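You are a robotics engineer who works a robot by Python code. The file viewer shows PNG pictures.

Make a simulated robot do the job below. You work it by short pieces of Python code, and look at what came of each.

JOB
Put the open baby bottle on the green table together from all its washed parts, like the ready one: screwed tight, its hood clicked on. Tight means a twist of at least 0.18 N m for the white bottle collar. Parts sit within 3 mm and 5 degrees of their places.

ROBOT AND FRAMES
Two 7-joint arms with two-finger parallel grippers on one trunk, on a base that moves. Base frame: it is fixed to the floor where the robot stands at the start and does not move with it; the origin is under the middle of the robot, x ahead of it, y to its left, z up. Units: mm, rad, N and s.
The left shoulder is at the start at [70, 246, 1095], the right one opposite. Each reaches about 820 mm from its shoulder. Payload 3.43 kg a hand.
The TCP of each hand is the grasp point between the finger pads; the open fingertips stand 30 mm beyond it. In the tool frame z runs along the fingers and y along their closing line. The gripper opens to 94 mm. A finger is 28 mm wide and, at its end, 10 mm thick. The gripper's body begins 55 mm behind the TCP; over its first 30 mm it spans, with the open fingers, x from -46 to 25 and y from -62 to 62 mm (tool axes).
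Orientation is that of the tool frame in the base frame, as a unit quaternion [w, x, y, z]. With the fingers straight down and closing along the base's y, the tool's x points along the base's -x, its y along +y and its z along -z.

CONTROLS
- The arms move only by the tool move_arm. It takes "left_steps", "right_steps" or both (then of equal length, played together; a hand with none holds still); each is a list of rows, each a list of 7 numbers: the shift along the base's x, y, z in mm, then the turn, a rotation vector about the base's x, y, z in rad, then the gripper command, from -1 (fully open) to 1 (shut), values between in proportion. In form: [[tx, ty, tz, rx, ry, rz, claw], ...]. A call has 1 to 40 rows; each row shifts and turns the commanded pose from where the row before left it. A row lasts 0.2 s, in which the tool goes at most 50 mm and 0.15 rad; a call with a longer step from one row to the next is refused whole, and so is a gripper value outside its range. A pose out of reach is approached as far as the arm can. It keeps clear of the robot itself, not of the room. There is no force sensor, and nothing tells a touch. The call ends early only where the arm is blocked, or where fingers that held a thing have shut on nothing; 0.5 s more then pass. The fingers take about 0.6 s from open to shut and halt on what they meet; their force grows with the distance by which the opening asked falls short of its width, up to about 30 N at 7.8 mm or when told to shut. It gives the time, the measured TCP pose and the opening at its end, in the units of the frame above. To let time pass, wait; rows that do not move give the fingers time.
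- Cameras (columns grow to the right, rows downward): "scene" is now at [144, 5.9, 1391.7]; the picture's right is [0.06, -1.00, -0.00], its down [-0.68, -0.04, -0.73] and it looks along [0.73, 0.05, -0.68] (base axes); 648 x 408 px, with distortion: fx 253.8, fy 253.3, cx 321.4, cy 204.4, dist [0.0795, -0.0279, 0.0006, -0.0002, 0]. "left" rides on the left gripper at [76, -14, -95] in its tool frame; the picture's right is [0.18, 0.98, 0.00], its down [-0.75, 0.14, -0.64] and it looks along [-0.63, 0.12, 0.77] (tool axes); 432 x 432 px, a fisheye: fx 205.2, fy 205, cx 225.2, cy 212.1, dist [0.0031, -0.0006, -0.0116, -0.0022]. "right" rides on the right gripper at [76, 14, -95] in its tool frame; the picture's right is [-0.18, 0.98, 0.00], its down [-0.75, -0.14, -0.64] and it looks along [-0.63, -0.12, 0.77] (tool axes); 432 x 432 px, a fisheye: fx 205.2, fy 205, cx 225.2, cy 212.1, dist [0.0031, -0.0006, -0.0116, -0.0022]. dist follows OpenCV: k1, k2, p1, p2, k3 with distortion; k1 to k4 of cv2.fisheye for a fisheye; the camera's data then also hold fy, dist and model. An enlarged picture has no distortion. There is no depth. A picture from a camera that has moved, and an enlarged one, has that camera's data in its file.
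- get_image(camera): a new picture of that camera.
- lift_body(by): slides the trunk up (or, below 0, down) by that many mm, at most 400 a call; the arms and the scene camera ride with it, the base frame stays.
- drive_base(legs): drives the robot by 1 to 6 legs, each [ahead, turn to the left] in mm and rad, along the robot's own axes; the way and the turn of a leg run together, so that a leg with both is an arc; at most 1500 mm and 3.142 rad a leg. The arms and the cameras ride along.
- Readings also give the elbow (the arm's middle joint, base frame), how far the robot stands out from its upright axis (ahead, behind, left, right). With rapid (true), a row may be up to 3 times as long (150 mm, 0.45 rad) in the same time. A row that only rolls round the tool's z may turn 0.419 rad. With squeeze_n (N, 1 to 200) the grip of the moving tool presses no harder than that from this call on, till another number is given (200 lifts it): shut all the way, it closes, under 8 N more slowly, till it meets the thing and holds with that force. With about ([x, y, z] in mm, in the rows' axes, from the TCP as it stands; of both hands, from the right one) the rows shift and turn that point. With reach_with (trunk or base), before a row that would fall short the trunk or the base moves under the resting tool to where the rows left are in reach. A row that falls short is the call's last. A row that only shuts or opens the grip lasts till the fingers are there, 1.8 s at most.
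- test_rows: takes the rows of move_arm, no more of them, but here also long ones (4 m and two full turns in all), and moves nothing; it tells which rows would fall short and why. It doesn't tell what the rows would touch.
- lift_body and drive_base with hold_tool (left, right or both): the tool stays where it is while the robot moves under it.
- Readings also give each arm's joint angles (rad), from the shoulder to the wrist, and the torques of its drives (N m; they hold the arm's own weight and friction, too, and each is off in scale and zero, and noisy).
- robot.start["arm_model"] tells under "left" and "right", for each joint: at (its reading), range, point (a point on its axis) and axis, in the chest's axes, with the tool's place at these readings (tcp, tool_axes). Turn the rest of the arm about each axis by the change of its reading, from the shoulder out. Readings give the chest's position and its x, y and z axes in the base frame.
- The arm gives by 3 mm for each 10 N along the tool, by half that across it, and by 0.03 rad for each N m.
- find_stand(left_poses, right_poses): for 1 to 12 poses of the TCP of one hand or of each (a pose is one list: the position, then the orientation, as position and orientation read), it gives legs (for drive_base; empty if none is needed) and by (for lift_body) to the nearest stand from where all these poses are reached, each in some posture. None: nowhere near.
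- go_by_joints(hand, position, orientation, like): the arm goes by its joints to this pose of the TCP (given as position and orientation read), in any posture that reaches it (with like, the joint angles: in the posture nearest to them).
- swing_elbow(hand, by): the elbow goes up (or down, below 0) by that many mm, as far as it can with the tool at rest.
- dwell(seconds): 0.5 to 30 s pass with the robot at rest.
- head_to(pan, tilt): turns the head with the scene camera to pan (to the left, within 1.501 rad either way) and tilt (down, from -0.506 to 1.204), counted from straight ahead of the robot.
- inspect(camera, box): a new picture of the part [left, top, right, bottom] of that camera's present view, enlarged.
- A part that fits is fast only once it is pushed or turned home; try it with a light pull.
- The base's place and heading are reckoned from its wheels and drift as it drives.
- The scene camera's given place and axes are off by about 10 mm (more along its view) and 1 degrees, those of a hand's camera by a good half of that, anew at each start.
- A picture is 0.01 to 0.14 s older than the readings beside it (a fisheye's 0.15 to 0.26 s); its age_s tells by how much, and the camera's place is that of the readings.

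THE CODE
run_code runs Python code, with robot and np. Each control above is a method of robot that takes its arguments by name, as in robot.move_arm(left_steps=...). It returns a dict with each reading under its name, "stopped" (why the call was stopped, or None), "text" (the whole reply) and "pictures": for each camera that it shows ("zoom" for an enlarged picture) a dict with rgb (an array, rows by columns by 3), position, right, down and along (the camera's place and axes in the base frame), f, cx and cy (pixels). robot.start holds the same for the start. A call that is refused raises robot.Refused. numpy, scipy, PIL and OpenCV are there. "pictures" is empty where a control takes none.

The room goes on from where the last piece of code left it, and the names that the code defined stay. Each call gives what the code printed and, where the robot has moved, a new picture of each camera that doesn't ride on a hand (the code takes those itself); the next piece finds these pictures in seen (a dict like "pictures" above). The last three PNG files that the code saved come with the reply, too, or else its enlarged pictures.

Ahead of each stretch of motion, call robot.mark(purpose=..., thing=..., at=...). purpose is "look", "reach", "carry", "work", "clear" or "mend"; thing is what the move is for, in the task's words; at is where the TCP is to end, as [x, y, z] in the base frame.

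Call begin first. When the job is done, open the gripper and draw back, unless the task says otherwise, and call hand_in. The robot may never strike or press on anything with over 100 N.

Request:
begin()

```text
The code runs in /workdir/runs/start0.
time_s: 0.0
left_position: [559.9, 180.0, 1114.5]
left_orientation: [0.0, 0.0, 1.0, -0.001]
left_gripper_width: 94.0
left_joint angles: [2.632, 0.08, 0.297, 1.278, 0.291, -1.672, 0.768]
left_joint torques: [19.3, 2.9, 0.35, -7.86, 0.2, -0.06, -0.33]
left_elbow: [236.6, 260.7, 1333.7]
right_position: [376.7, -195.6, 1083.9]
right_orientation: [0.001, -0.001, 1.0, 0.001]
right_gripper_width: 93.9
right_joint angles: [2.925, 0.761, 0.658, 2.126, -0.232, -1.679, 1.356]
right_joint torques: [9.13, -3.25, 6.17, -5.31, -0.08, 0.07, 0.09]
right_elbow: [141.4, -432.1, 1304.3]
trunk travel left (down, up): [-675.0, 165.0]
robot x, y, heading: [2.4, -0.6, 0.004]
stands out: [620.0, 272.0, 323.0, 510.0]
chest position: [-0.8, -0.5, 1096.2]
chest axes: [[1.0, 0.0, -0.0001], [0.0, 1.0, 0.0], [0.0001, 0.0, 1.0]]
head pan, tilt: [0.063, 0.749]
at 0 s; pictures: scene
```

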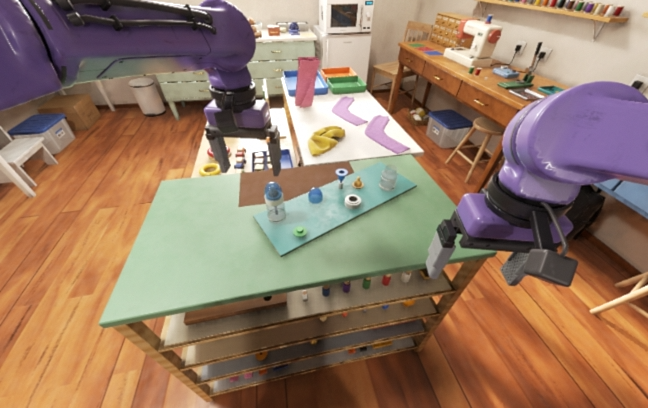

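```python
from PIL import Image
print(robot.start.keys())
print(robot.start['arm_model'])
def sv(p,n): Image.fromarray(p['rgb']).save(n)
r=robot.inspect(camera='scene',box=[245,150,425,265])
z0=r['pictures']['zoom']; print({k:v for k,v in z0.items() if k!='rgb'}, z0['rgb'].shape)
sv(z0,'a.png')
r=robot.inspect(camera='scene',box=[255,172,335,245]); z1=r['pictures']['zoom']; sv(z1,'b.png')
r=robot.inspect(camera='scene',box=[325,155,410,215]); z2=r['pictures']['zoom']; sv(z2,'c.png')
print(r['text'])
```

```text
dict_keys(['stopped', 'text', 'time_s', 'left_position', 'left_orientation', 'left_gripper_width', 'left_joint angles', 'left_joint torques', 'left_elbow', 'right_position', 'right_orientation', 'right_gripper_width', 'right_joint angles', 'right_joint torques', 'right_elbow', 'trunk travel left (down, up)', 'robot x, y, heading', 'stands out', 'chest position', 'chest axes', 'head pan, tilt', 'pictures', 'arm_model'])
{'left': {'at': [2.63283, 0.08029, 0.29706, 1.27741, 0.2906, -1.67168, 0.76847], 'range': [[-1.15192, 2.96706], [-0.40143, 2.56563], [-2.56563, 2.56563], [0.03491, 2.51327], [-2.86234, 2.86234], [-2.86234, 2.86234], [-3.00197, 3.00197]], 'point': [[69.9, 177.1, 0.1], [69.9, 246.3, 0.1], [112.0, 253.3, 75.7], [235.5, 260.9, 238.9], [343.8, 238.2, 248.8], [560.1, 180.0, 209.1], [560.1, 180.0, 154.1]], 'axis': [[0.0, -1.0, 0.0], [-0.8734, 0.0, 0.4871], [-0.4855, -0.0802, -0.8706], [0.2184, 0.9531, -0.2095], [-0.9508, 0.2562, 0.1744], [-0.6021, -0.6226, 0.4998], [-0.0003, -0.0003, 1.0]], 'slides': [False, False, False, False, False, False, False], 'tcp': [560.1, 180.0, 19.1], 'tool_axes': [[-1.0, 0.0003, -0.0003], [0.0003, 1.0, 0.0003], [0.0003, 0.0003, -1.0]]}, 'right': {'at': [2.92482, 0.76114, 0.65799, 2.12616, -0.23126, -1.67901, 1.35595], 'range':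 [[-1.15192, 2.96706], [-0.40143, 2.56563], [-2.56563, 2.56563], [0.03491, 2.51327], [-2.86234, 2.86234], [-2.86234, 2.86234], [-3.00197, 3.00197]], 'point': [[69.9, -177.0, 0.1], [69.9, -246.2, 0.1], [83.4, -306.1, 61.5], [140.5, -432.8, 212.0], [227.7, -364.0, 215.7], [375.9, -195.7, 177.6], [376.0, -195.7, 122.6]], 'axis': [[0.0, -1.0, 0.0], [0.9766, 0.0, -0.215], [0.1557, -0.6897, 0.7072], [-0.4799, 0.5729, 0.6644], [0.6515, 0.7399, -0.1674], [0.847, -0.1828, -0.4992], [0.0014, 0.0011, -1.0]], 'slides': [False, False, False, False, False, False, False], 'tcp': [376.2, -195.5, -12.4], 'tool_axes': [[-1.0, -0.0015, -0.0014], [-0.0015, 1.0, 0.0011], [0.0014, 0.0011, -1.0]]}}
{'position': array([ 144. ,    5.9, 1391.7]), 'right': array([ 6.30e-02, -9.98e-01, -1.00e-04]), 'down': array([-0.679 , -0.0428, -0.7329]), 'along': array([ 0.7314,  0.0462, -0.6804]), 'f': 908.0, 'cx': 276.5, 'cy': 194.3, 'age_s': 0.054} (411, 648, 3)
6.85 times; it has an f, cx and cy of its own
at 0 s; pictures: a.png, b.png, c.png
```

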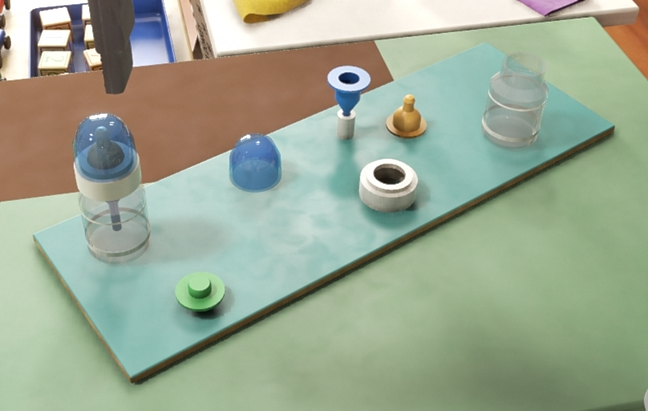

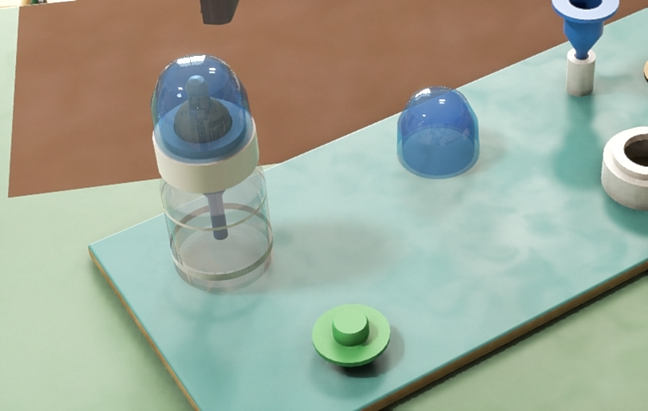

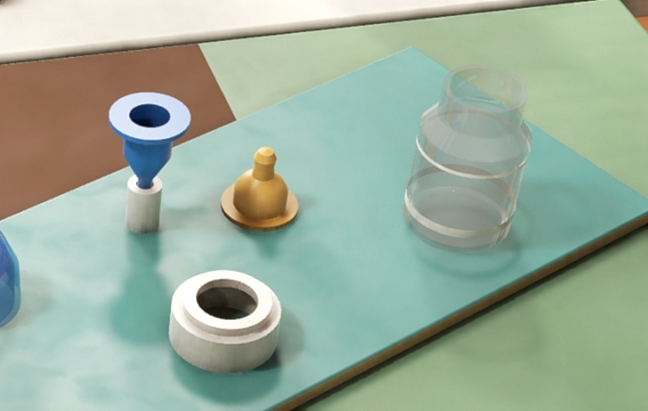

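```python
Z={}
def zoom(cam,cx,cy,w,h=None,name=None):
    h=h or w*408/648
    r=robot.inspect(camera=cam,box=[int(cx-w/2),int(cy-h/2),int(cx+w/2),int(cy+h/2)])
    p=r['pictures']['zoom']
    if name: sv(p,name+'.png'); Z[name]=p
    return p
zoom('scene',275,202,48,48,'ready')
zoom('scene',300,233,26,26,'green')
zoom('scene',348,180,40,40,'vent')
for k,p in Z.items(): print(k,{a:v for a,v in p.items() if a!='rgb'},p['rgb'].shape)
print({a:v for a,v in robot.start['pictures']['scene'].items() if a!='rgb'})
```

```text
ready {'position': array([ 144. ,    5.9, 1391.7]), 'right': array([ 6.30e-02, -9.98e-01, -1.00e-04]), 'down': array([-0.679 , -0.0428, -0.7329]), 'along': array([ 0.7314,  0.0462, -0.6804]), 'f': 2169.8, 'cx': 718.6, 'cy': 225.9, 'age_s': 0.054} (411, 648, 3)
green {'position': array([ 144. ,    5.9, 1391.7]), 'right': array([ 6.30e-02, -9.98e-01, -1.00e-04]), 'down': array([-0.679 , -0.0428, -0.7329]), 'along': array([ 0.7314,  0.0462, -0.6804]), 'f': 4013.8, 'cx': 661.1, 'cy': -246.7, 'age_s': 0.054} (411, 648, 3)
vent {'position': array([ 144. ,    5.9, 1391.7]), 'right': array([ 6.30e-02, -9.98e-01, -1.00e-04]), 'down': array([-0.679 , -0.0428, -0.7329]), 'along': array([ 0.7314,  0.0462, -0.6804]), 'f': 2605.4, 'cx': 51.8, 'cy': 455.3, 'age_s': 0.054} (411, 648, 3)
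{'position': array([ 144. ,    5.9, 1391.7]), 'right': array([ 6.30e-02, -9.98e-01, -1.00e-04]), 'down': array([-0.679 , -0.0428, -0.7329]), 'along': array([ 0.7314,  0.0462, -0.6804]), 'f': 253.8, 'cx': 321.4, 'cy': 204.4, 'fy': 253.3, 'dist': array([ 0.0795, -0.0279,  0.0006, -0.0002,  0.    ]), 'model': 'radial', 'age_s': 0.054}
at 0 s; pictures: ready.png, green.png, vent.png
```

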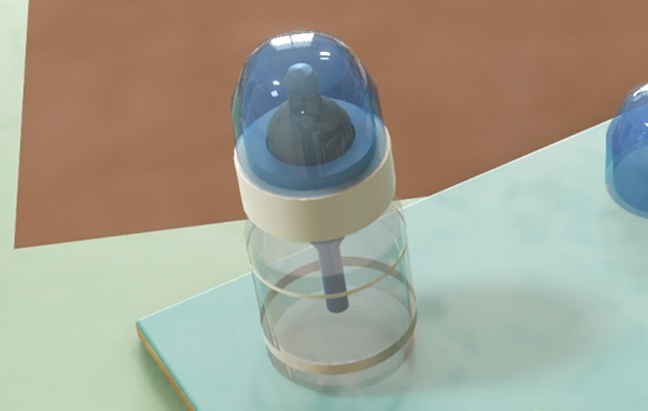

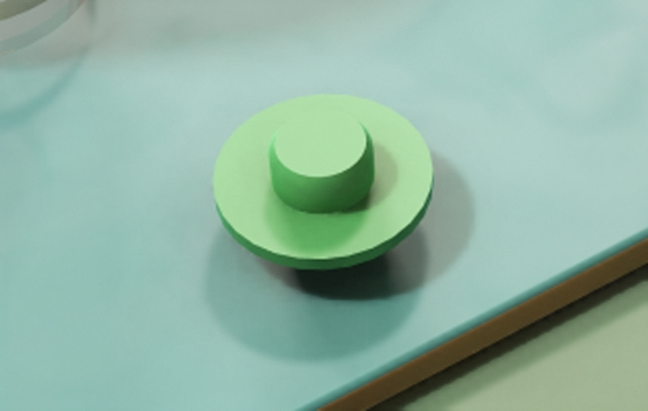

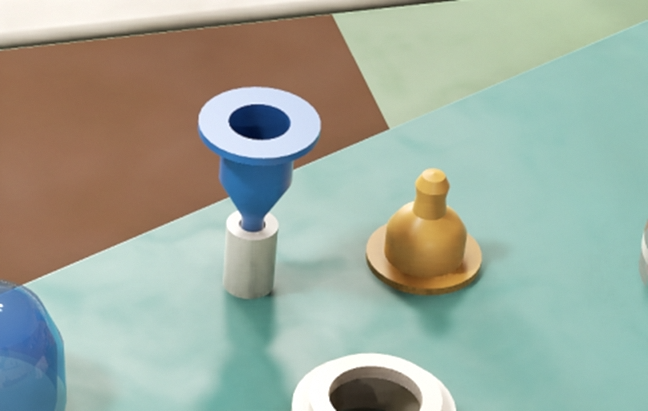

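```python
L0=robot.get_image(camera='left')['pictures']['left']; R0=robot.get_image(camera='right')['pictures']['right']
for p in (L0,R0): print({a:v for a,v in p.items() if a!='rgb'})
Image.fromarray(L0['rgb']).resize((864,864),Image.LANCZOS).save('l.png');Image.fromarray(R0['rgb']).resize((864,864),Image.LANCZOS).save('r.png')
```

```text
{'position': array([ 483.7,  166.4, 1208.8]), 'right': array([-1.839e-01,  9.830e-01, -3.000e-04]), 'down': array([0.7533, 0.1411, 0.6424]), 'along': array([ 0.6315,  0.118 , -0.7663]), 'f': 205.2, 'cx': 225.2, 'cy': 212.1, 'fy': 205.0, 'dist': array([ 0.0031, -0.0006, -0.0116, -0.0022]), 'model': 'fisheye', 'age_s': 0.18}
{'position': array([ 300.7, -181.5, 1177.9]), 'right': array([ 1.827e-01,  9.832e-01, -1.000e-04]), 'down': array([ 0.7539, -0.14  ,  0.6419]), 'along': array([ 0.6311, -0.1174, -0.7667]), 'f': 205.2, 'cx': 225.2, 'cy': 212.1, 'fy': 205.0, 'dist': array([ 0.0031, -0.0006, -0.0116, -0.0022]), 'model': 'fisheye', 'age_s': 0.219}
at 0 s; pictures: l.png, r.png
```

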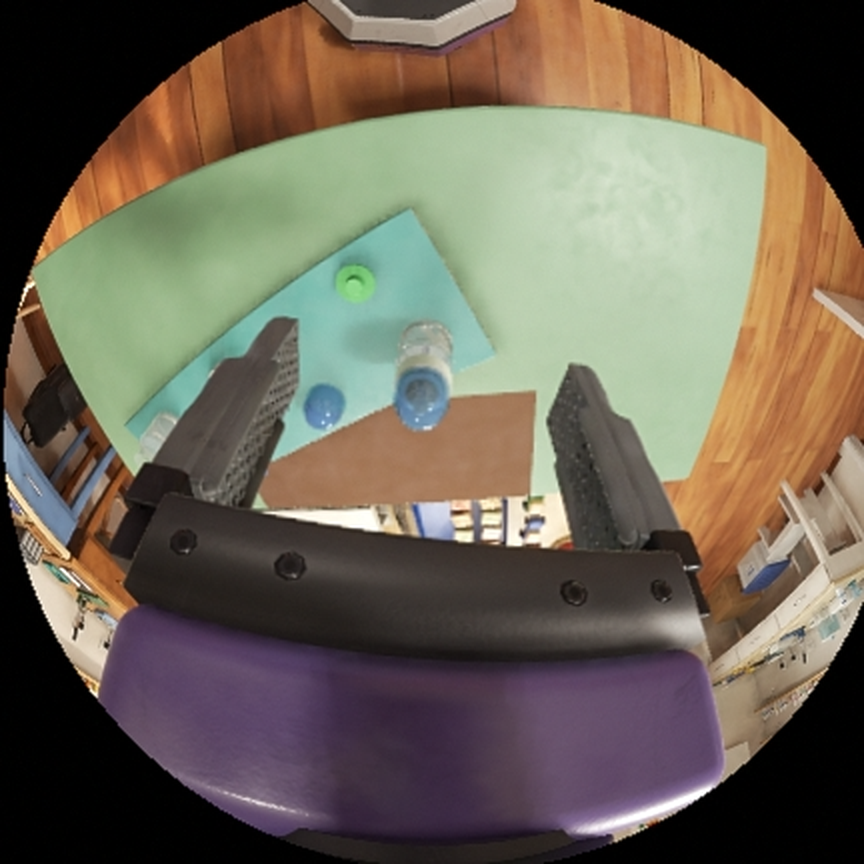

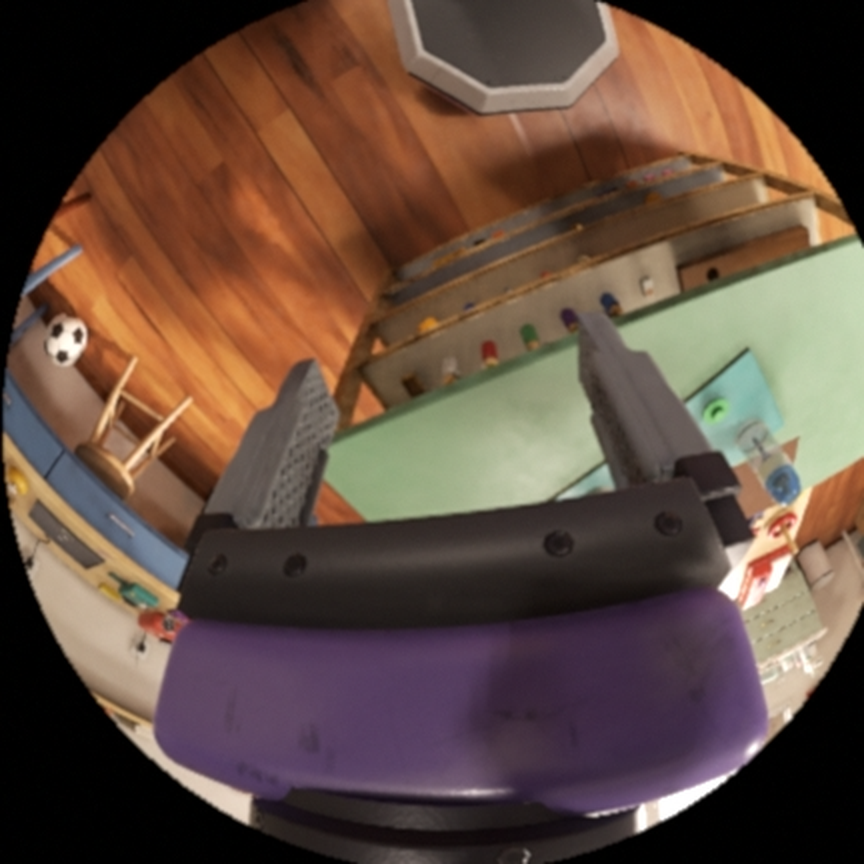

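```python
import cv2
from scipy.spatial.transform import Rotation as Rot
from scipy.optimize import least_squares
def Kof(p): return np.array([[p['f'],0,p['cx']],[0,p.get('fy',p['f']),p['cy']],[0,0,1.]])
def Rof(p):
    M=np.array([p['right'],p['down'],p['along']],float).T
    u,s,vt=np.linalg.svd(M); return u@vt
def nrm(p,uv):
    uv=np.array(uv,float).reshape(-1,1,2); m=p.get('model')
    if m=='fisheye': n=cv2.fisheye.undistortPoints(uv,Kof(p),np.array(p['dist'],float))
    elif m=='radial': n=cv2.undistortPoints(uv,Kof(p),np.array(p['dist'],float))
    else: n=(uv-[p['cx'],p['cy']])/p['f']
    n=n.reshape(-1,2); d=np.c_[n,np.ones(len(n))]; return d/np.linalg.norm(d,axis=1)[:,None]
def ray(p,uv): return np.array(p['position'],float), Rof(p)@nrm(p,uv)[0]
def proj(p,X):
    X=np.atleast_2d(np.array(X,float)); C=(X-p['position'])@Rof(p); m=p.get('model')
    if m=='fisheye': return cv2.fisheye.projectPoints(C.reshape(-1,1,3),np.zeros(3),np.zeros(3),Kof(p),np.array(p['dist'],float))[0].reshape(-1,2)
    if m=='radial': return cv2.projectPoints(C,np.zeros(3),np.zeros(3),Kof(p),np.array(p['dist'],float))[0].reshape(-1,2)
    return C[:,:2]/C[:,2:]*p['f']+[p['cx'],p['cy']]
def tri(obs):
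    A=np.zeros((3,3));b=np.zeros(3);rs=[ray(p,uv) for p,uv in obs]
    for o,d in rs:
        M=np.eye(3)-np.outer(d,d);A+=M;b+=M@o
    X=np.linalg.solve(A,b)
    return X.round(1),[round(float(np.linalg.norm(np.cross(X-o,d))),1) for o,d in rs]
def onz(p,uv,z):
    o,d=ray(p,uv); return o+d*(z-o[2])/d[2]
zoom('left',205,160,130,130,'L0z')
zoom('right',370,210,90,90,'R0z')
S0=robot.start['pictures']['scene']
print(tri([(Z['green'],(320,145)),(L0,(353.5/2,283/2)),(R0,(717/2,414/2))]))
print(tri([(z0,(132,378)),(L0,(412/2,208/2)),(R0,(749/2,350/2))]))
print(tri([(z0,(33,236)),(L0,(495/2,354/2)),(R0,(785/2,424/2))]))
print(tri([(S0,(100,322)),(L0,(765/2,146/2))]))
```

```text
(array([634.6,  99.5, 830.6]), [1.6, 1.5, 2.3])
(array([556.2, 144.1, 807.8]), [0.6, 1.8, 1.2])
(array([695.3, 257.9, 815.4]), [0.4, 3.6, 3.9])
(array([362.1, 495. , 811.4]), [4.6, 4.6])
at 0 s; pictures: L0z.png, R0z.png
```

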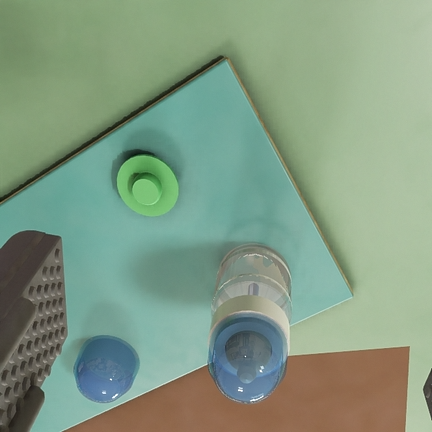

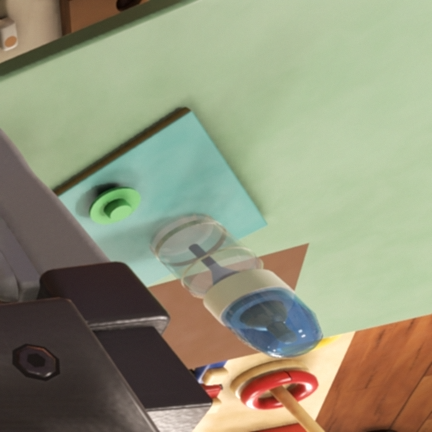

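```python
zoom('scene',388,179,36,36,'bottle')
zoom('scene',353,201,26,26,'collar')
zoom('scene',315,195,26,26,'hood')
zm=810
print('bottle base',onz(z2,(458,220),zm))
print('stand base',onz(Z['vent'],(249,284),zm))
print('teat',onz(Z['vent'],(424,260),zm))
print('collar',onz(z2,(225,335),zm))
print('hood',onz(z1,(438,152),zm))
print('ready',onz(Z['ready'],(338,340),zm))
print('mat corners',[onz(z0,uv,zm).round() for uv in [(132,378),(33,236),(488,43),(614,127)]])
print('table corners',[onz(S0,uv,zm-6).round() for uv in [(100,322),(162,181),(412,155),(497,252)]])
```

```text
bottle base [ 876.03871368 -185.52656043  810.        ]
stand base [862.46559444 -18.48800009 810.        ]
teat [879.96667446 -80.73081092 810.        ]
collar [778.07250022 -59.69714543 810.        ]
hood [795.37924481  67.63100565 810.        ]
ready [697.9992262  183.13038951 810.        ]
mat corners [array([554., 144., 810.]), array([701., 260., 810.]), array([1039., -181.,  810.]), array([ 892., -293.,  810.])]
table corners [array([366., 507., 804.]), array([866., 638., 804.]), array([1108., -319.,  804.]), array([ 614., -450.,  804.])]
at 0 s; pictures: bottle.png, collar.png, hood.png
```

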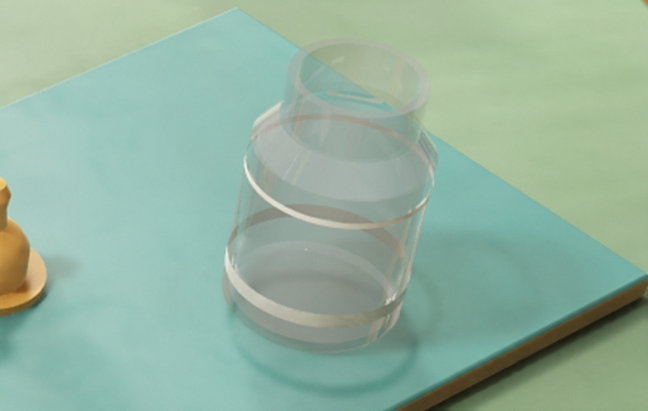

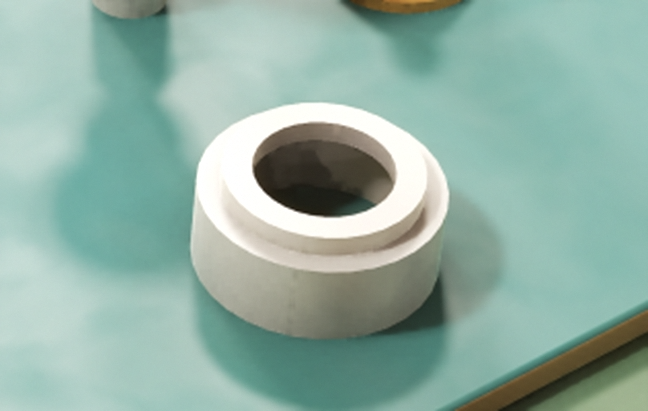

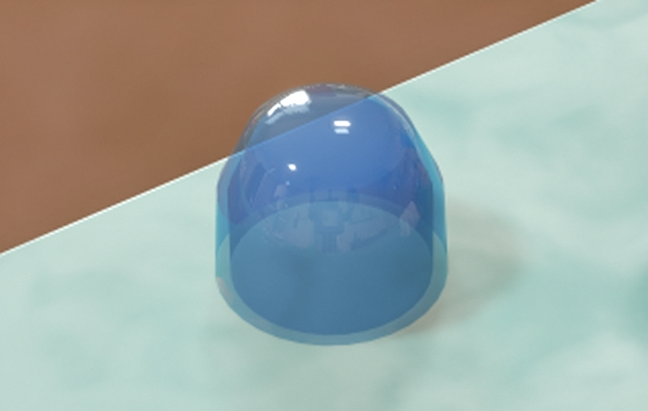

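```python
def fitrev(p,circs,z0_,xy0):
    # circs: list of (pts, zguess, rguess); first has known z
    def res(v):
        out=[]
        for i,(pts,_,_) in enumerate(circs):
            r=v[2+2*i]; z=v[3+2*i] if i else z0_
            for uv in pts: out.append(np.linalg.norm(onz(p,uv,z)[:2]-v[:2])-r)
        out.append(v[3]-z0_)
        return out
    v0=list(xy0)+[a for _,z,r in circs for a in (r,z0_+z)]
    s=least_squares(res,v0); v=s.x
    print('xy',v[:2].round(1),'circles (D,h):',[(round(2*v[2+2*i],1),round(v[3+2*i]-z0_,1)) for i in range(len(circs))],'rms',np.sqrt(np.mean(s.fun**2)).round(2))
    return v
def hgt(p,uv,xy):
    o,d=ray(p,uv); t=np.dot(np.array(xy)-o[:2],d[:2])/np.dot(d[:2],d[:2]); return round((o+t*d)[2],1)
print('collar');v=fitrev(Z['collar'],[([(318,338),(191,250),(240,318),(400,317),(441,265)],0,27),([(195,185),(450,195),(322,271),(240,250),(400,254)],25,27),([(222,167),(428,176),(322,102),(325,238)],30,22),([(252,166),(397,172),(322,121),(325,216)],30,15)],zm,[778,-60])
print('hood');v=fitrev(Z['hood'],[([(332,345),(216,268),(448,268),(260,328),(410,324)],0,25),([(230,268),(434,268),(332,335),(332,201)],0,22)],zm,[795,68]); print(hgt(Z['hood'],(328,110),v[:2])-zm)
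print('bottle');v=fitrev(Z['bottle'],[([(315,352),(224,290),(402,305),(260,338),(370,340)],0,30),([(225,255),(410,280),(320,316),(320,204)],15,31),([(245,165),(435,180),(340,227),(340,116)],50,31),([(289,74),(429,84),(358,38),(360,120)],85,22),([(300,75),(418,83),(358,44),(360,112)],85,19)],zm,[876,-185])
print('vent');v=fitrev(Z['vent'],[([(224,282),(274,284),(249,298)],0,9),([(226,224),(278,226),(252,241)],28,9),([(198,121),(321,124),(260,87),(260,158)],70,21),([(229,121),(291,123),(260,104),(260,140)],70,11)],zm,[862,-18])
print('teat');v=fitrev(Z['vent'],[([(366,260),(482,262),(424,295)],0,21),([(366,255),(482,257),(424,289)],2,21)],zm,[880,-80]); print(hgt(Z['vent'],(433,175),v[:2])-zm,hgt(Z['vent'],(430,210),v[:2])-zm)
print('green');v=fitrev(Z['green'],[([(275,144),(367,142),(321,109),(321,177)],0,8),([(214,178),(433,174),(323,94),(323,260)],-10,21)],830.6,[634,99])
print('ready');v=fitrev(Z['ready'],[([(340,396),(266,350),(415,340)],0,30),([(260,320),(417,310),(340,367),(335,255)],15,31),([(247,245),(410,235),(330,297)],50,31),([(243,200),(395,190),(320,242)],70,27),([(234,160),(392,150),(315,203)],95,27)],zm,[698,183]); print(hgt(Z['ready'],(302,72),v[:2])-zm,hgt(Z['ready'],(299,48),v[:2])-zm)
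```

```text
collar
xy [778.4 -58.6] circles (D,h): [(np.float64(53.3), np.float64(0.0)), (np.float64(53.5), np.float64(19.1)), (np.float64(43.1), np.float64(23.7)), (np.float64(30.2), np.float64(23.9))] rms 0.37
hood
xy [796.3  67.4] circles (D,h): [(np.float64(50.7), np.float64(0.0)), (np.float64(44.4), np.float64(-0.2))] rms 0.11
44.10000000000002
bottle
xy [ 877.2 -184.4] circles (D,h): [(np.float64(55.5), np.float64(0.0)), (np.float64(57.7), np.float64(15.0)), (np.float64(57.5), np.float64(49.4)), (np.float64(42.1), np.float64(83.2)), (np.float64(35.2), np.float64(83.5))] rms 0.53
vent
xy [863.5 -18.4] circles (D,h): [(np.float64(17.7), np.float64(0.0)), (np.float64(18.0), np.float64(25.5)), (np.float64(40.9), np.float64(69.1)), (np.float64(20.7), np.float64(69.1))] rms 0.13
teat
xy [881.  -80.5] circles (D,h): [(np.float64(41.5), np.float64(0.0)), (np.float64(41.3), np.float64(2.6))] rms 0.11
36.89999999999998 21.700000000000045
green
xy [636.9 100.5] circles (D,h): [(np.float64(17.0), np.float64(0.0)), (np.float64(41.1), np.float64(-9.2))] rms 0.05
ready
xy [697.9 180.9] circles (D,h): [(np.float64(55.6), np.float64(0.0)), (np.float64(58.1), np.float64(16.4)), (np.float64(57.6), np.float64(50.8)), (np.float64(52.7), np.float64(74.9)), (np.float64(53.7), np.float64(93.2))] rms 0.51
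127.89999999999998 138.0
at 0 s; pictures: none, as the robot has not moved
```

```python
zoom('scene',505,220,200,170,'rg')
zoom('scene',240,115,150,140,'lg')
zoom('right',265,70,200,140,'base')
for z in (0,100,200,300): print(z,[onz(R0,(u/2,v/2),z).round() for u,v in [(478,112),(575,108),(620,50),(402,70)]],[onz(L0,(u/2,v/2),z).round() for u,v in [(352,42),(440,50),(512,15)]])
print('legs',[onz(S0,uv,0).round() for uv in [(208,402),(420,350)]])
```

```text
0 [array([237., -97.,   0.]), array([248., 166.,   0.]), array([ 58., 329.,   0.]), array([  75., -267.,    0.])] [array([ 218., -151.,    0.]), array([222.,  89.,   0.]), array([ 60., 253.,   0.])]
100 [array([ 242., -104.,  100.]), array([252., 137., 100.]), array([ 78., 286., 100.]), array([  94., -259.,  100.])] [array([ 240., -125.,  100.]), array([244.,  96., 100.]), array([ 95., 245., 100.])]
200 [array([ 248., -111.,  200.]), array([257., 107., 200.]), array([ 99., 242., 200.]), array([ 113., -252.,  200.])] [array([262., -99., 200.]), array([266., 102., 200.]), array([130., 238., 200.])]
300 [array([ 253., -118.,  300.]), array([261.,  78., 300.]), array([119., 199., 300.]), array([ 132., -245.,  300.])] [array([284., -72., 300.]), array([287., 108., 300.]), array([165., 231., 300.])]
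legs [array([368., 506.,   0.]), array([ 625., -446.,    0.])]
at 0 s; pictures: rg.png, lg.png, base.png
```

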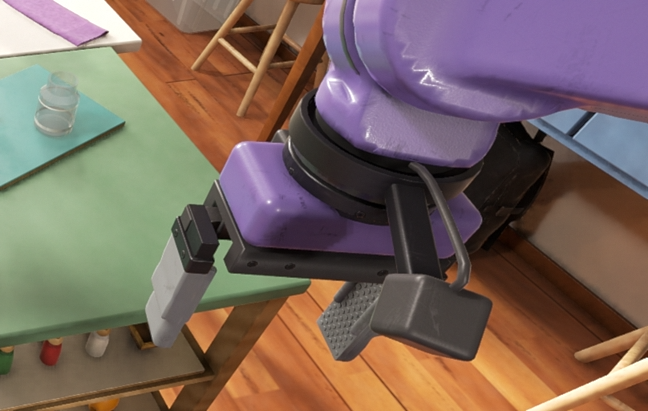

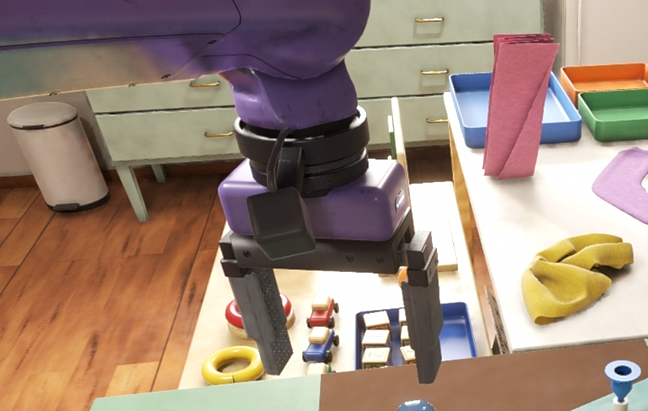

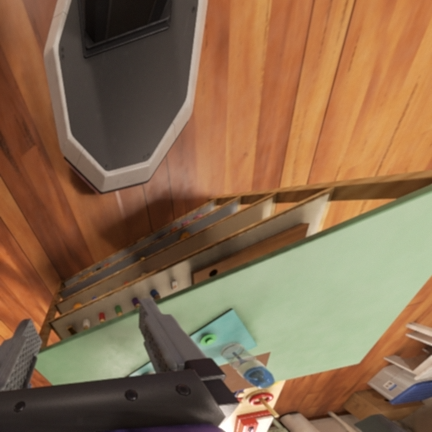

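```python
AM=robot.start['arm_model']
def fk(hand,q,full=False):
    m=AM[hand]; R=np.eye(3); t=np.zeros(3); pts=[]
    for i in range(7):
        p=np.array(m['point'][i]); a=np.array(m['axis'][i]); a=a/np.linalg.norm(a)
        pts.append(R@p+t)
        Ri=Rot.from_rotvec(a*(q[i]-m['at'][i])).as_matrix()
        t=R@(p-Ri@p)+t; R=R@Ri
    P=R@np.array(m['tcp'])+t; Rt=R@np.array(m['tool_axes']).T
    return (P,Rt,np.array(pts)) if full else (P,Rt)
def Rz(a): return Rot.from_rotvec([0,0,a]).as_matrix()
DOWN=np.diag([-1.,1,-1])
def Rdown(yaw): return Rz(yaw)@DOWN
def quat(R):
    x,y,z,w=Rot.from_matrix(R).as_quat(); return [w,x,y,z]
def Rq(q): return Rot.from_quat([q[1],q[2],q[3],q[0]]).as_matrix()
def Rside(head,slant,camup=True):
    z=np.array([np.cos(head)*np.cos(slant),np.sin(head)*np.cos(slant),-np.sin(slant)])
    x=np.array([np.cos(head)*np.sin(slant),np.sin(head)*np.sin(slant),np.cos(slant)])*(1 if camup else -1)
    return np.c_[x,np.cross(z,x),z]
def ik(hand,P,R,stand,q0):
    x,y,h,zc=stand; Pc=Rz(-h)@(np.array(P,float)-[x,y,zc]); Rc=Rz(-h)@R
    rg=np.array(AM[hand]['range']); q0=np.clip(q0,rg[:,0]+.06,rg[:,1]-.06)
    def res(q):
        p,r=fk(hand,q); return np.r_[p-Pc,200*Rot.from_matrix(r@Rc.T).as_rotvec(),1.0*(q-q0)]
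    s=least_squares(res,q0,bounds=(rg[:,0]+.05,rg[:,1]-.05))
    pts=fk(hand,s.x,True)[2]@Rz(h).T+[x,y,zc]
    return s.x.round(2),round(np.linalg.norm(s.fun[:6]),1),pts[3].round()
stand=(228,-282,-0.25,1096)
qL=np.array(AM['left']['at']);qR=np.array(AM['right']['at'])
for n,P in dict(vent=(863,-18,905),ventup=(877,-184,1010),bot=(877,-184,920),green=(637,100,852),teat=(881,-80,865),collar=(778,-59,845),hood=(796,67,850)).items():
    print(n,ik('left',P,Rdown(0),stand,qL))
for hd in (0.5,0.8,1.1):
  for up,sl in ((True,0.2),(False,0.7)):
    for q0 in (qR,[2.0,0.8,0.6,1.2,0,-0.5,-1.5],[1.0,0.6,0.3,1.2,0,0.5,-1.5]):
        print(hd,up,ik('right',np.array([877,-184,852])-15*Rside(hd,sl)[:,2],Rside(hd,sl,up),stand,np.array(q0)))
```

```text
vent (array([ 2.41,  0.44, -0.04,  1.45, -0.07, -1.1 ,  0.44]), np.float64(0.0), array([ 578.,   11., 1271.]))
ventup (array([ 2.42,  0.14,  0.15,  1.23,  0.19, -1.43,  0.76]), np.float64(0.0), array([ 572.,  -79., 1291.]))
bot (array([ 2.29,  0.13,  0.13,  1.29,  0.11, -1.19,  0.68]), np.float64(0.0), array([ 594.,  -86., 1262.]))
green (array([ 2.92,  0.49, -0.7 ,  2.24, -0.36, -0.53,  0.03]), np.float64(0.0), array([ 469.,   69., 1331.]))
teat (array([ 2.23,  0.32,  0.04,  1.34, -0.02, -1.05,  0.49]), np.float64(0.0), array([ 607.,  -31., 1242.]))
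collar (array([ 2.47,  0.33, -0.09,  1.84, -0.16, -0.71,  0.44]), np.float64(0.0), array([ 567.,  -15., 1292.]))
hood (array([ 2.53,  0.6 , -0.25,  1.68, -0.26, -0.85,  0.27]), np.float64(0.0), array([ 552.,   65., 1271.]))
0.5 True (array([ 1.41, -0.21,  1.1 ,  1.05, -0.46,  0.65,  1.96]), np.float64(0.0), array([ 520., -523., 1038.]))
0.5 True (array([ 0.64, -0.28,  2.31,  1.05, -2.81, -0.39, -2.95]), np.float64(18.8), array([ 433., -483.,  890.]))
0.5 True (array([ 0.64, -0.28,  2.31,  1.05, -2.81, -0.39, -2.95]), np.float64(18.8), array([ 433., -483.,  890.]))
0.5 False (array([ 1.66, -0.35,  0.99,  0.91, -1.71, -0.5 ,  1.08]), np.float64(0.0), array([ 521., -484., 1104.]))
0.5 False (array([ 1.66, -0.35,  1.  ,  0.91,  1.16,  0.51, -2.32]), np.float64(0.0), array([ 521., -485., 1103.]))
0.5 False (array([ 1.55, -0.3 ,  1.18,  0.91,  0.98,  0.62, -2.42]), np.float64(0.0), array([ 523., -497., 1080.]))
0.8 True (array([ 1.11, -0.08,  1.61,  0.96, -0.28,  0.03,  1.41]), np.float64(0.0), array([ 497., -550.,  970.]))
0.8 True (array([ 1.06, -0.09,  1.69,  0.96, -2.25, -0.05, -2.95]), np.float64(0.1), array([ 492., -548.,  959.]))
0.8 True (array([ 1.21, -0.09,  1.44,  0.96,  1.97, -0.11, -0.57]), np.float64(0.1), array([ 506., -551.,  992.]))
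0.8 False (array([ 1.63, -0.31,  0.99,  0.83, -0.92, -0.37, -0.  ]), np.float64(0.0), array([ 523., -497., 1097.]))
0.8 False (array([ 1.7 , -0.35,  0.85,  0.83, -0.64, -0.31, -0.16]), np.float64(0.1), array([ 521., -486., 1110.]))
0.8 False (array([ 1.61, -0.25,  1.08,  0.92,  1.57,  0.37, -2.95]), np.float64(11.4), array([ 525., -511., 1092.]))
1.1 True (array([ 1.29, -0.21,  1.26,  0.62,  0.46, -0.58,  1.31]), np.float64(0.0), array([ 513., -518., 1012.]))
1.1 True (array([ 1.49, -0.35,  0.6 ,  0.62, -2.08,  0.75, -2.44]), np.float64(0.1), array([ 519., -491., 1051.]))
1.1 True (array([ 1.37, -0.25,  1.02,  0.62,  0.84, -0.62,  1.19]), np.float64(0.1), array([ 516., -512., 1027.]))
1.1 False (array([ 1.45, -0.35,  1.24,  0.49, -0.5 , -0.76, -0.72]), np.float64(0.1), array([ 517., -480., 1055.]))
1.1 False (array([ 1.46, -0.35,  1.23,  0.49, -0.48, -0.75, -0.73]), np.float64(0.2), array([ 517., -480., 1056.]))
1.1 False (array([ 1.46, -0.35,  1.22,  0.49, -0.47, -0.75, -0.73]), np.float64(0.3), array([ 517., -480., 1057.]))
at 0 s; pictures: none, as the robot has not moved
```

```python
def endpose(legs,p=(2.4,-0.6,0.004)):
    x,y,h=p
    for s,t in legs:
        c=s*np.sinc(t/2/np.pi); x+=c*np.cos(h+t/2); y+=c*np.sin(h+t/2); h+=t
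    return np.array([x,y,h])
s=least_squares(lambda v:(endpose([[60,v[0]],[v[1],0],[50,v[2]]])-[233,-301,-0.15])*[1,1,100],[-1,270,.9]); print(s.x)
legs=[[60,float(s.x[0])],[float(s.x[1]),0],[50,float(s.x[2])]]
zoom('left',135,195,90,90,'lf1'); zoom('left',295,215,90,90,'lf2'); zoom('scene',442,250,70,70,'rf')
```

```text
[ -1.05178756 282.34259236   0.89778756]
at 0 s; pictures: lf1.png, lf2.png, rf.png
```

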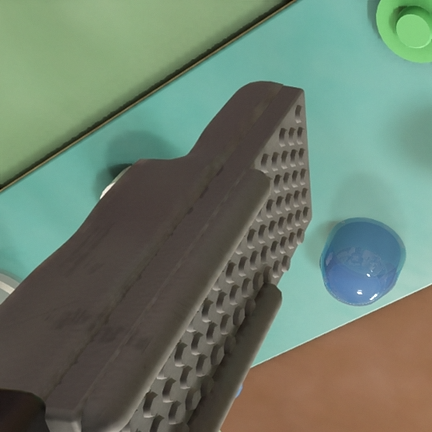

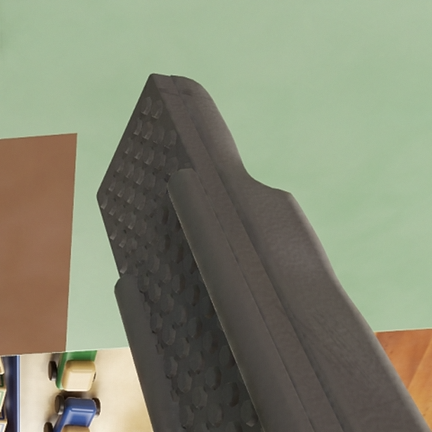

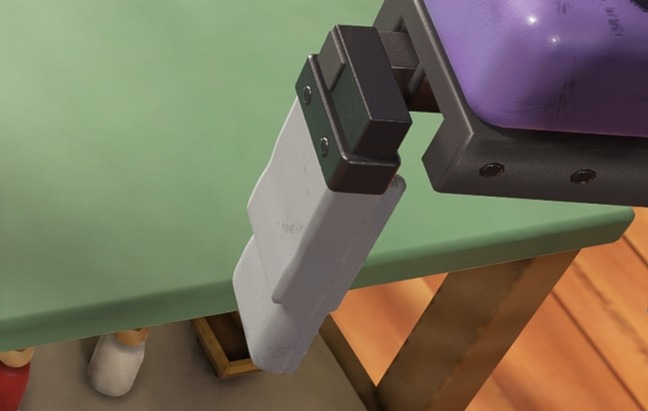

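```python
def show(r,keys=None):
    print(r['text'])
robot.mark(purpose='reach',thing='blue vent tube (stand at the green table)',at=[812,-206,1114])
r=robot.drive_base(legs=legs); show(r)
r=robot.head_to(pan=0.5,tilt=0.8); show(r); ST=r
```

```text
time_s: 7.3
left_position: [806.3, -209.8, 1114.1]
left_orientation: [0.0, 0.078, 0.997, -0.001]
left_gripper_width: 94.0
left_joint angles: [2.634, 0.08, 0.297, 1.278, 0.291, -1.672, 0.768]
left_joint torques: [18.56, 1.85, 0.61, -7.59, 0.26, -0.03, -0.3]
left_elbow: [496.9, -78.4, 1335.8]
right_position: [565.0, -550.8, 1082.8]
right_orientation: [0.001, 0.077, 0.997, 0.001]
right_gripper_width: 93.9
right_joint angles: [2.927, 0.759, 0.656, 2.128, -0.23, -1.676, 1.354]
right_joint torques: [9.37, -3.12, 6.23, -5.45, -0.05, 0.05, 0.09]
right_elbow: [294.4, -751.6, 1308.0]
trunk travel left (down, up): [-675.0, 165.0]
robot x, y, heading: [224.6, -299.6, -0.16]
stands out: [620.0, 272.0, 323.0, 509.0]
chest position: [223.0, -300.1, 1094.2]
chest axes: [[0.9877, -0.1566, -0.0001], [0.1566, 0.9877, -0.0003], [0.0001, 0.0002, 1.0]]
head pan, tilt: [0.063, 0.749]
time_s: 8.6
left_position: [805.4, -211.3, 1114.8]
left_orientation: [0.0, 0.078, 0.997, -0.001]
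left_gripper_width: 94.0
left_joint angles: [2.632, 0.079, 0.297, 1.278, 0.291, -1.672, 0.768]
left_joint torques: [19.47, 3.19, -0.14, -7.89, 0.2, 0.0, -0.34]
left_elbow: [499.1, -78.6, 1335.5]
right_position: [564.9, -551.2, 1082.8]
right_orientation: [0.001, 0.077, 0.997, 0.001]
right_gripper_width: 93.9
right_joint angles: [2.927, 0.759, 0.656, 2.128, -0.23, -1.676, 1.354]
right_joint torques: [9.19, -3.28, 6.35, -5.45, -0.08, 0.08, 0.07]
right_elbow: [294.4, -751.6, 1308.0]
trunk travel left (down, up): [-675.0, 165.0]
robot x, y, heading: [224.6, -299.6, -0.16]
stands out: [620.0, 272.0, 323.0, 510.0]
chest position: [223.0, -300.4, 1094.2]
chest axes: [[0.9876, -0.1569, -0.0001], [0.1569, 0.9876, 0.0001], [0.0001, -0.0001, 1.0]]
head pan, tilt: [0.499, 0.798]
at 9 s; pictures: scene
```

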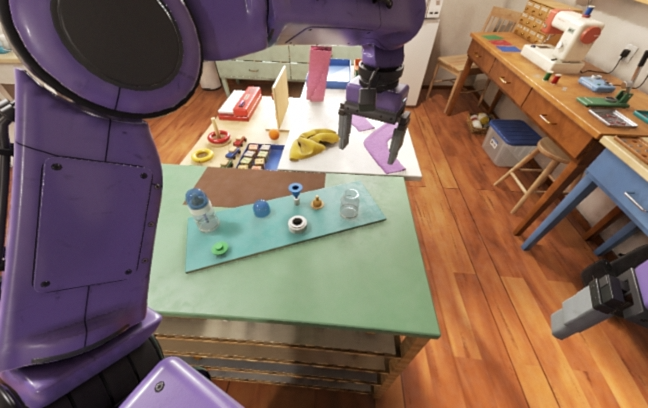

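```python
S1=seen['scene']; print({a:v for a,v in S1.items() if a!='rgb'})
r=robot.get_image(camera='left'); L1=r['pictures']['left']; print(r.keys())
R1=robot.get_image(camera='right')['pictures']['right']
def big(p,n): Image.fromarray(p['rgb']).resize((p['rgb'].shape[1]*2,p['rgb'].shape[0]*2),Image.LANCZOS).save(n)
big(L1,'l.png');big(R1,'r.png')
p=zoom('scene',320,208,140,88,'S1z'); big(p,'S1z.png')
```

```text
{'position': array([ 359.8, -277.5, 1387. ]), 'right': array([ 3.348e-01, -9.423e-01, -1.000e-04]), 'down': array([-0.675 , -0.2397, -0.6978]), 'along': array([ 0.6575,  0.2337, -0.7163]), 'f': 253.8, 'cx': 321.4, 'cy': 204.4, 'fy': 253.3, 'dist': array([ 0.0795, -0.0279,  0.0006, -0.0002,  0.    ]), 'model': 'radial', 'age_s': 0.028}
dict_keys(['stopped', 'text', 'taken', 'pictures'])
at 9 s; pictures: l.png, r.png, S1z.png
```

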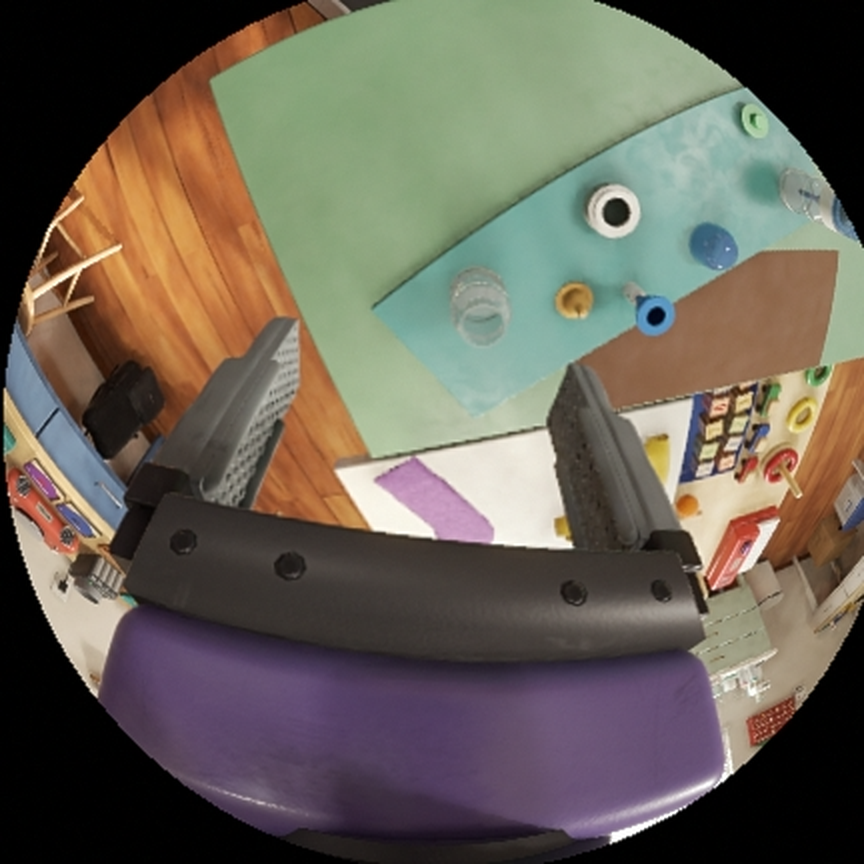

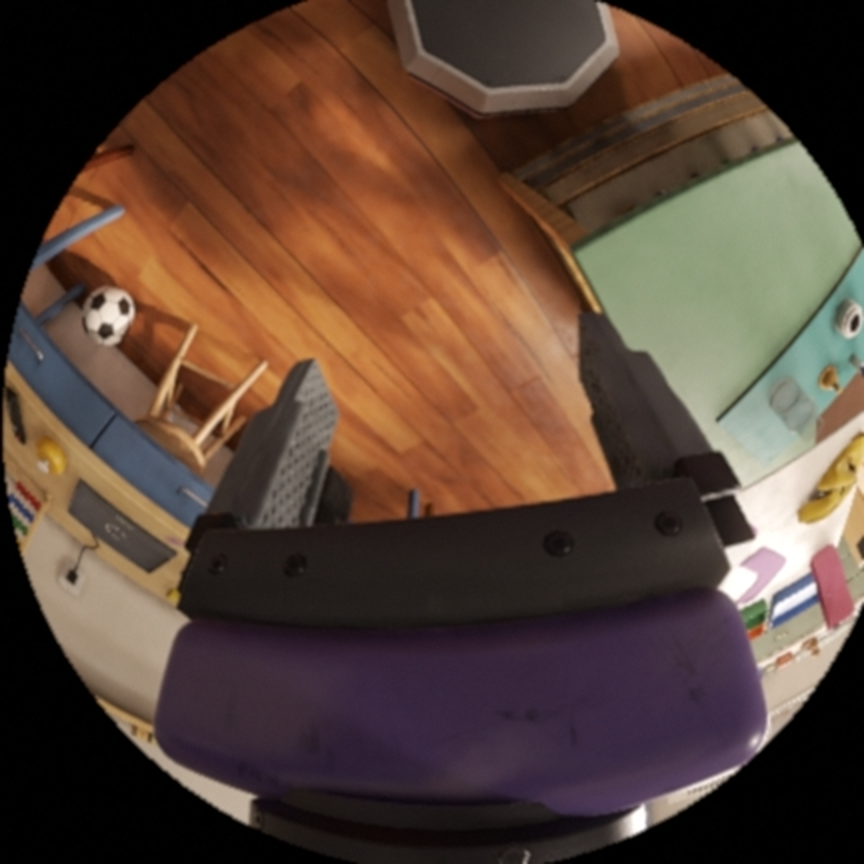

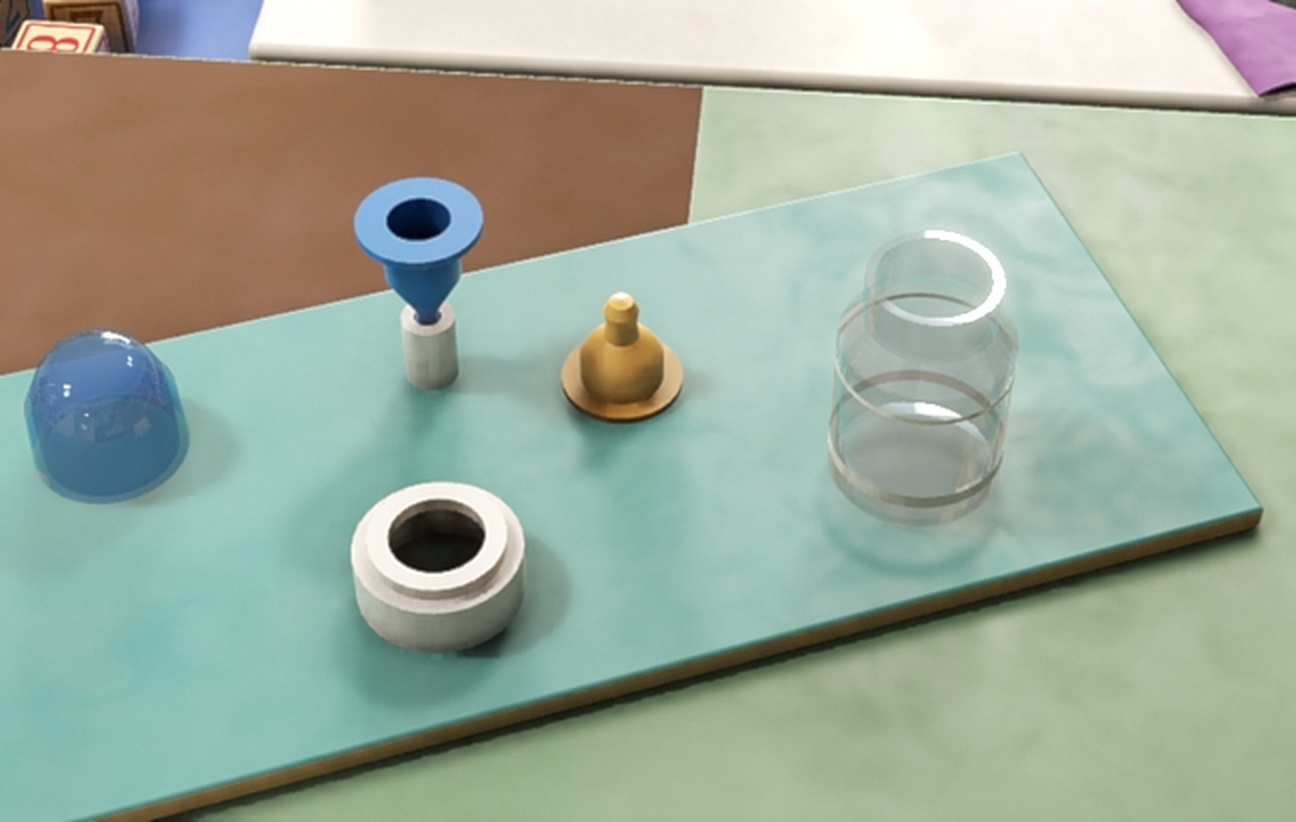

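```python
P0=dict(vent=tri([(Z['S1z'],(419/2,219/2)),(L1,(655/2,316/2))]),collar=tri([(Z['S1z'],(436/2,535/2)),(L1,(616/2,212/2))]),teat=tri([(Z['S1z'],(621/2,301/2)),(L1,(580/2,312/2))]),bottle=tri([(Z['S1z'],(935/2,277/2)),(L1,(481/2,324/2))]),green=tri([(S1,(219,245)),(L1,(757/2,121/2))]),mat=tri([(Z['S1z'],(1262/2,509/2)),(L1,(372/2,308/2)),(R1,(719/2,418/2))]))
for k,v in P0.items(): print(k,v)
def zat(cam,X,size,name=None,full=None):
    full=full or robot.get_image(camera=cam)['pictures'][cam]
    c=proj(full,X)[0]; d=np.linalg.norm(np.array(X)-full['position'])
    w=max(size/d*full['f'],20); H,W=full['rgb'].shape[:2]
    b=[max(0,int(c[0]-w/2)),max(0,int(c[1]-w/2)),min(W,int(c[0]+w/2+1)),min(H,int(c[1]+w/2+1))]
    p=robot.inspect(camera=cam,box=b)['pictures']['zoom']; p['cam']=cam
    if name: Z[name]=p
    return p
def tile(ps,n,cols=3,scale=1):
    ims=[p['rgb'] if isinstance(p,dict) else p for p in ps]
    h=max(i.shape[0] for i in ims);w=max(i.shape[1] for i in ims);rows=-(-len(ims)//cols)
    T=np.zeros((rows*h,min(cols,len(ims))*w,3),np.uint8)
    for k,i in enumerate(ims): T[k//cols*h:k//cols*h+i.shape[0],k%cols*w:k%cols*w+i.shape[1]]=i
    im=Image.fromarray(T)
    if scale!=1: im=im.resize((int(T.shape[1]*scale),int(T.shape[0]*scale)),Image.LANCZOS)
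    im.save(n)
ps=[zat('left',P0[k][0],85,'L1'+k,L1) for k in P0]; tile(ps,'a.png')
print([(p['f'],p['cx'],p['cy'],p['along']) for p in ps])
ps=[zat('scene',P0[k][0]-[0,0,10],95,'S1'+k,S1) for k in P0]; tile(ps,'b.png',2)
```

```text
vent (array([866.9, -15.3, 878.8]), [0.4, 0.4])
collar (array([782.2, -55.2, 831.5]), [1.2, 1.2])
teat (array([885.5, -78.4, 845. ]), [1.6, 1.6])
bottle (array([ 881.5, -181.6,  892.9]), [0.8, 0.8])
green (array([638.2,  99.7, 831.8]), [5.1, 5.1])
mat (array([ 896.1, -288.5,  814.5]), [4.1, 6.1, 6.7])
[(1390.4, -583.0, 643.8, array([ 0.6422,  0.0187, -0.7664])), (1224.9, -391.1, 982.5, array([ 0.6422,  0.0187, -0.7664])), (1611.5, -343.2, 693.1, array([ 0.6422,  0.0187, -0.7664])), (1611.5, 83.6, 628.6, array([ 0.6422,  0.0187, -0.7664])), (359.4, -338.9, 770.5, array([ 0.6422,  0.0187, -0.7664])), (1611.5, 541.1, 722.8, array([ 0.6422,  0.0187, -0.7664]))]
at 9 s; pictures: a.png, b.png
```

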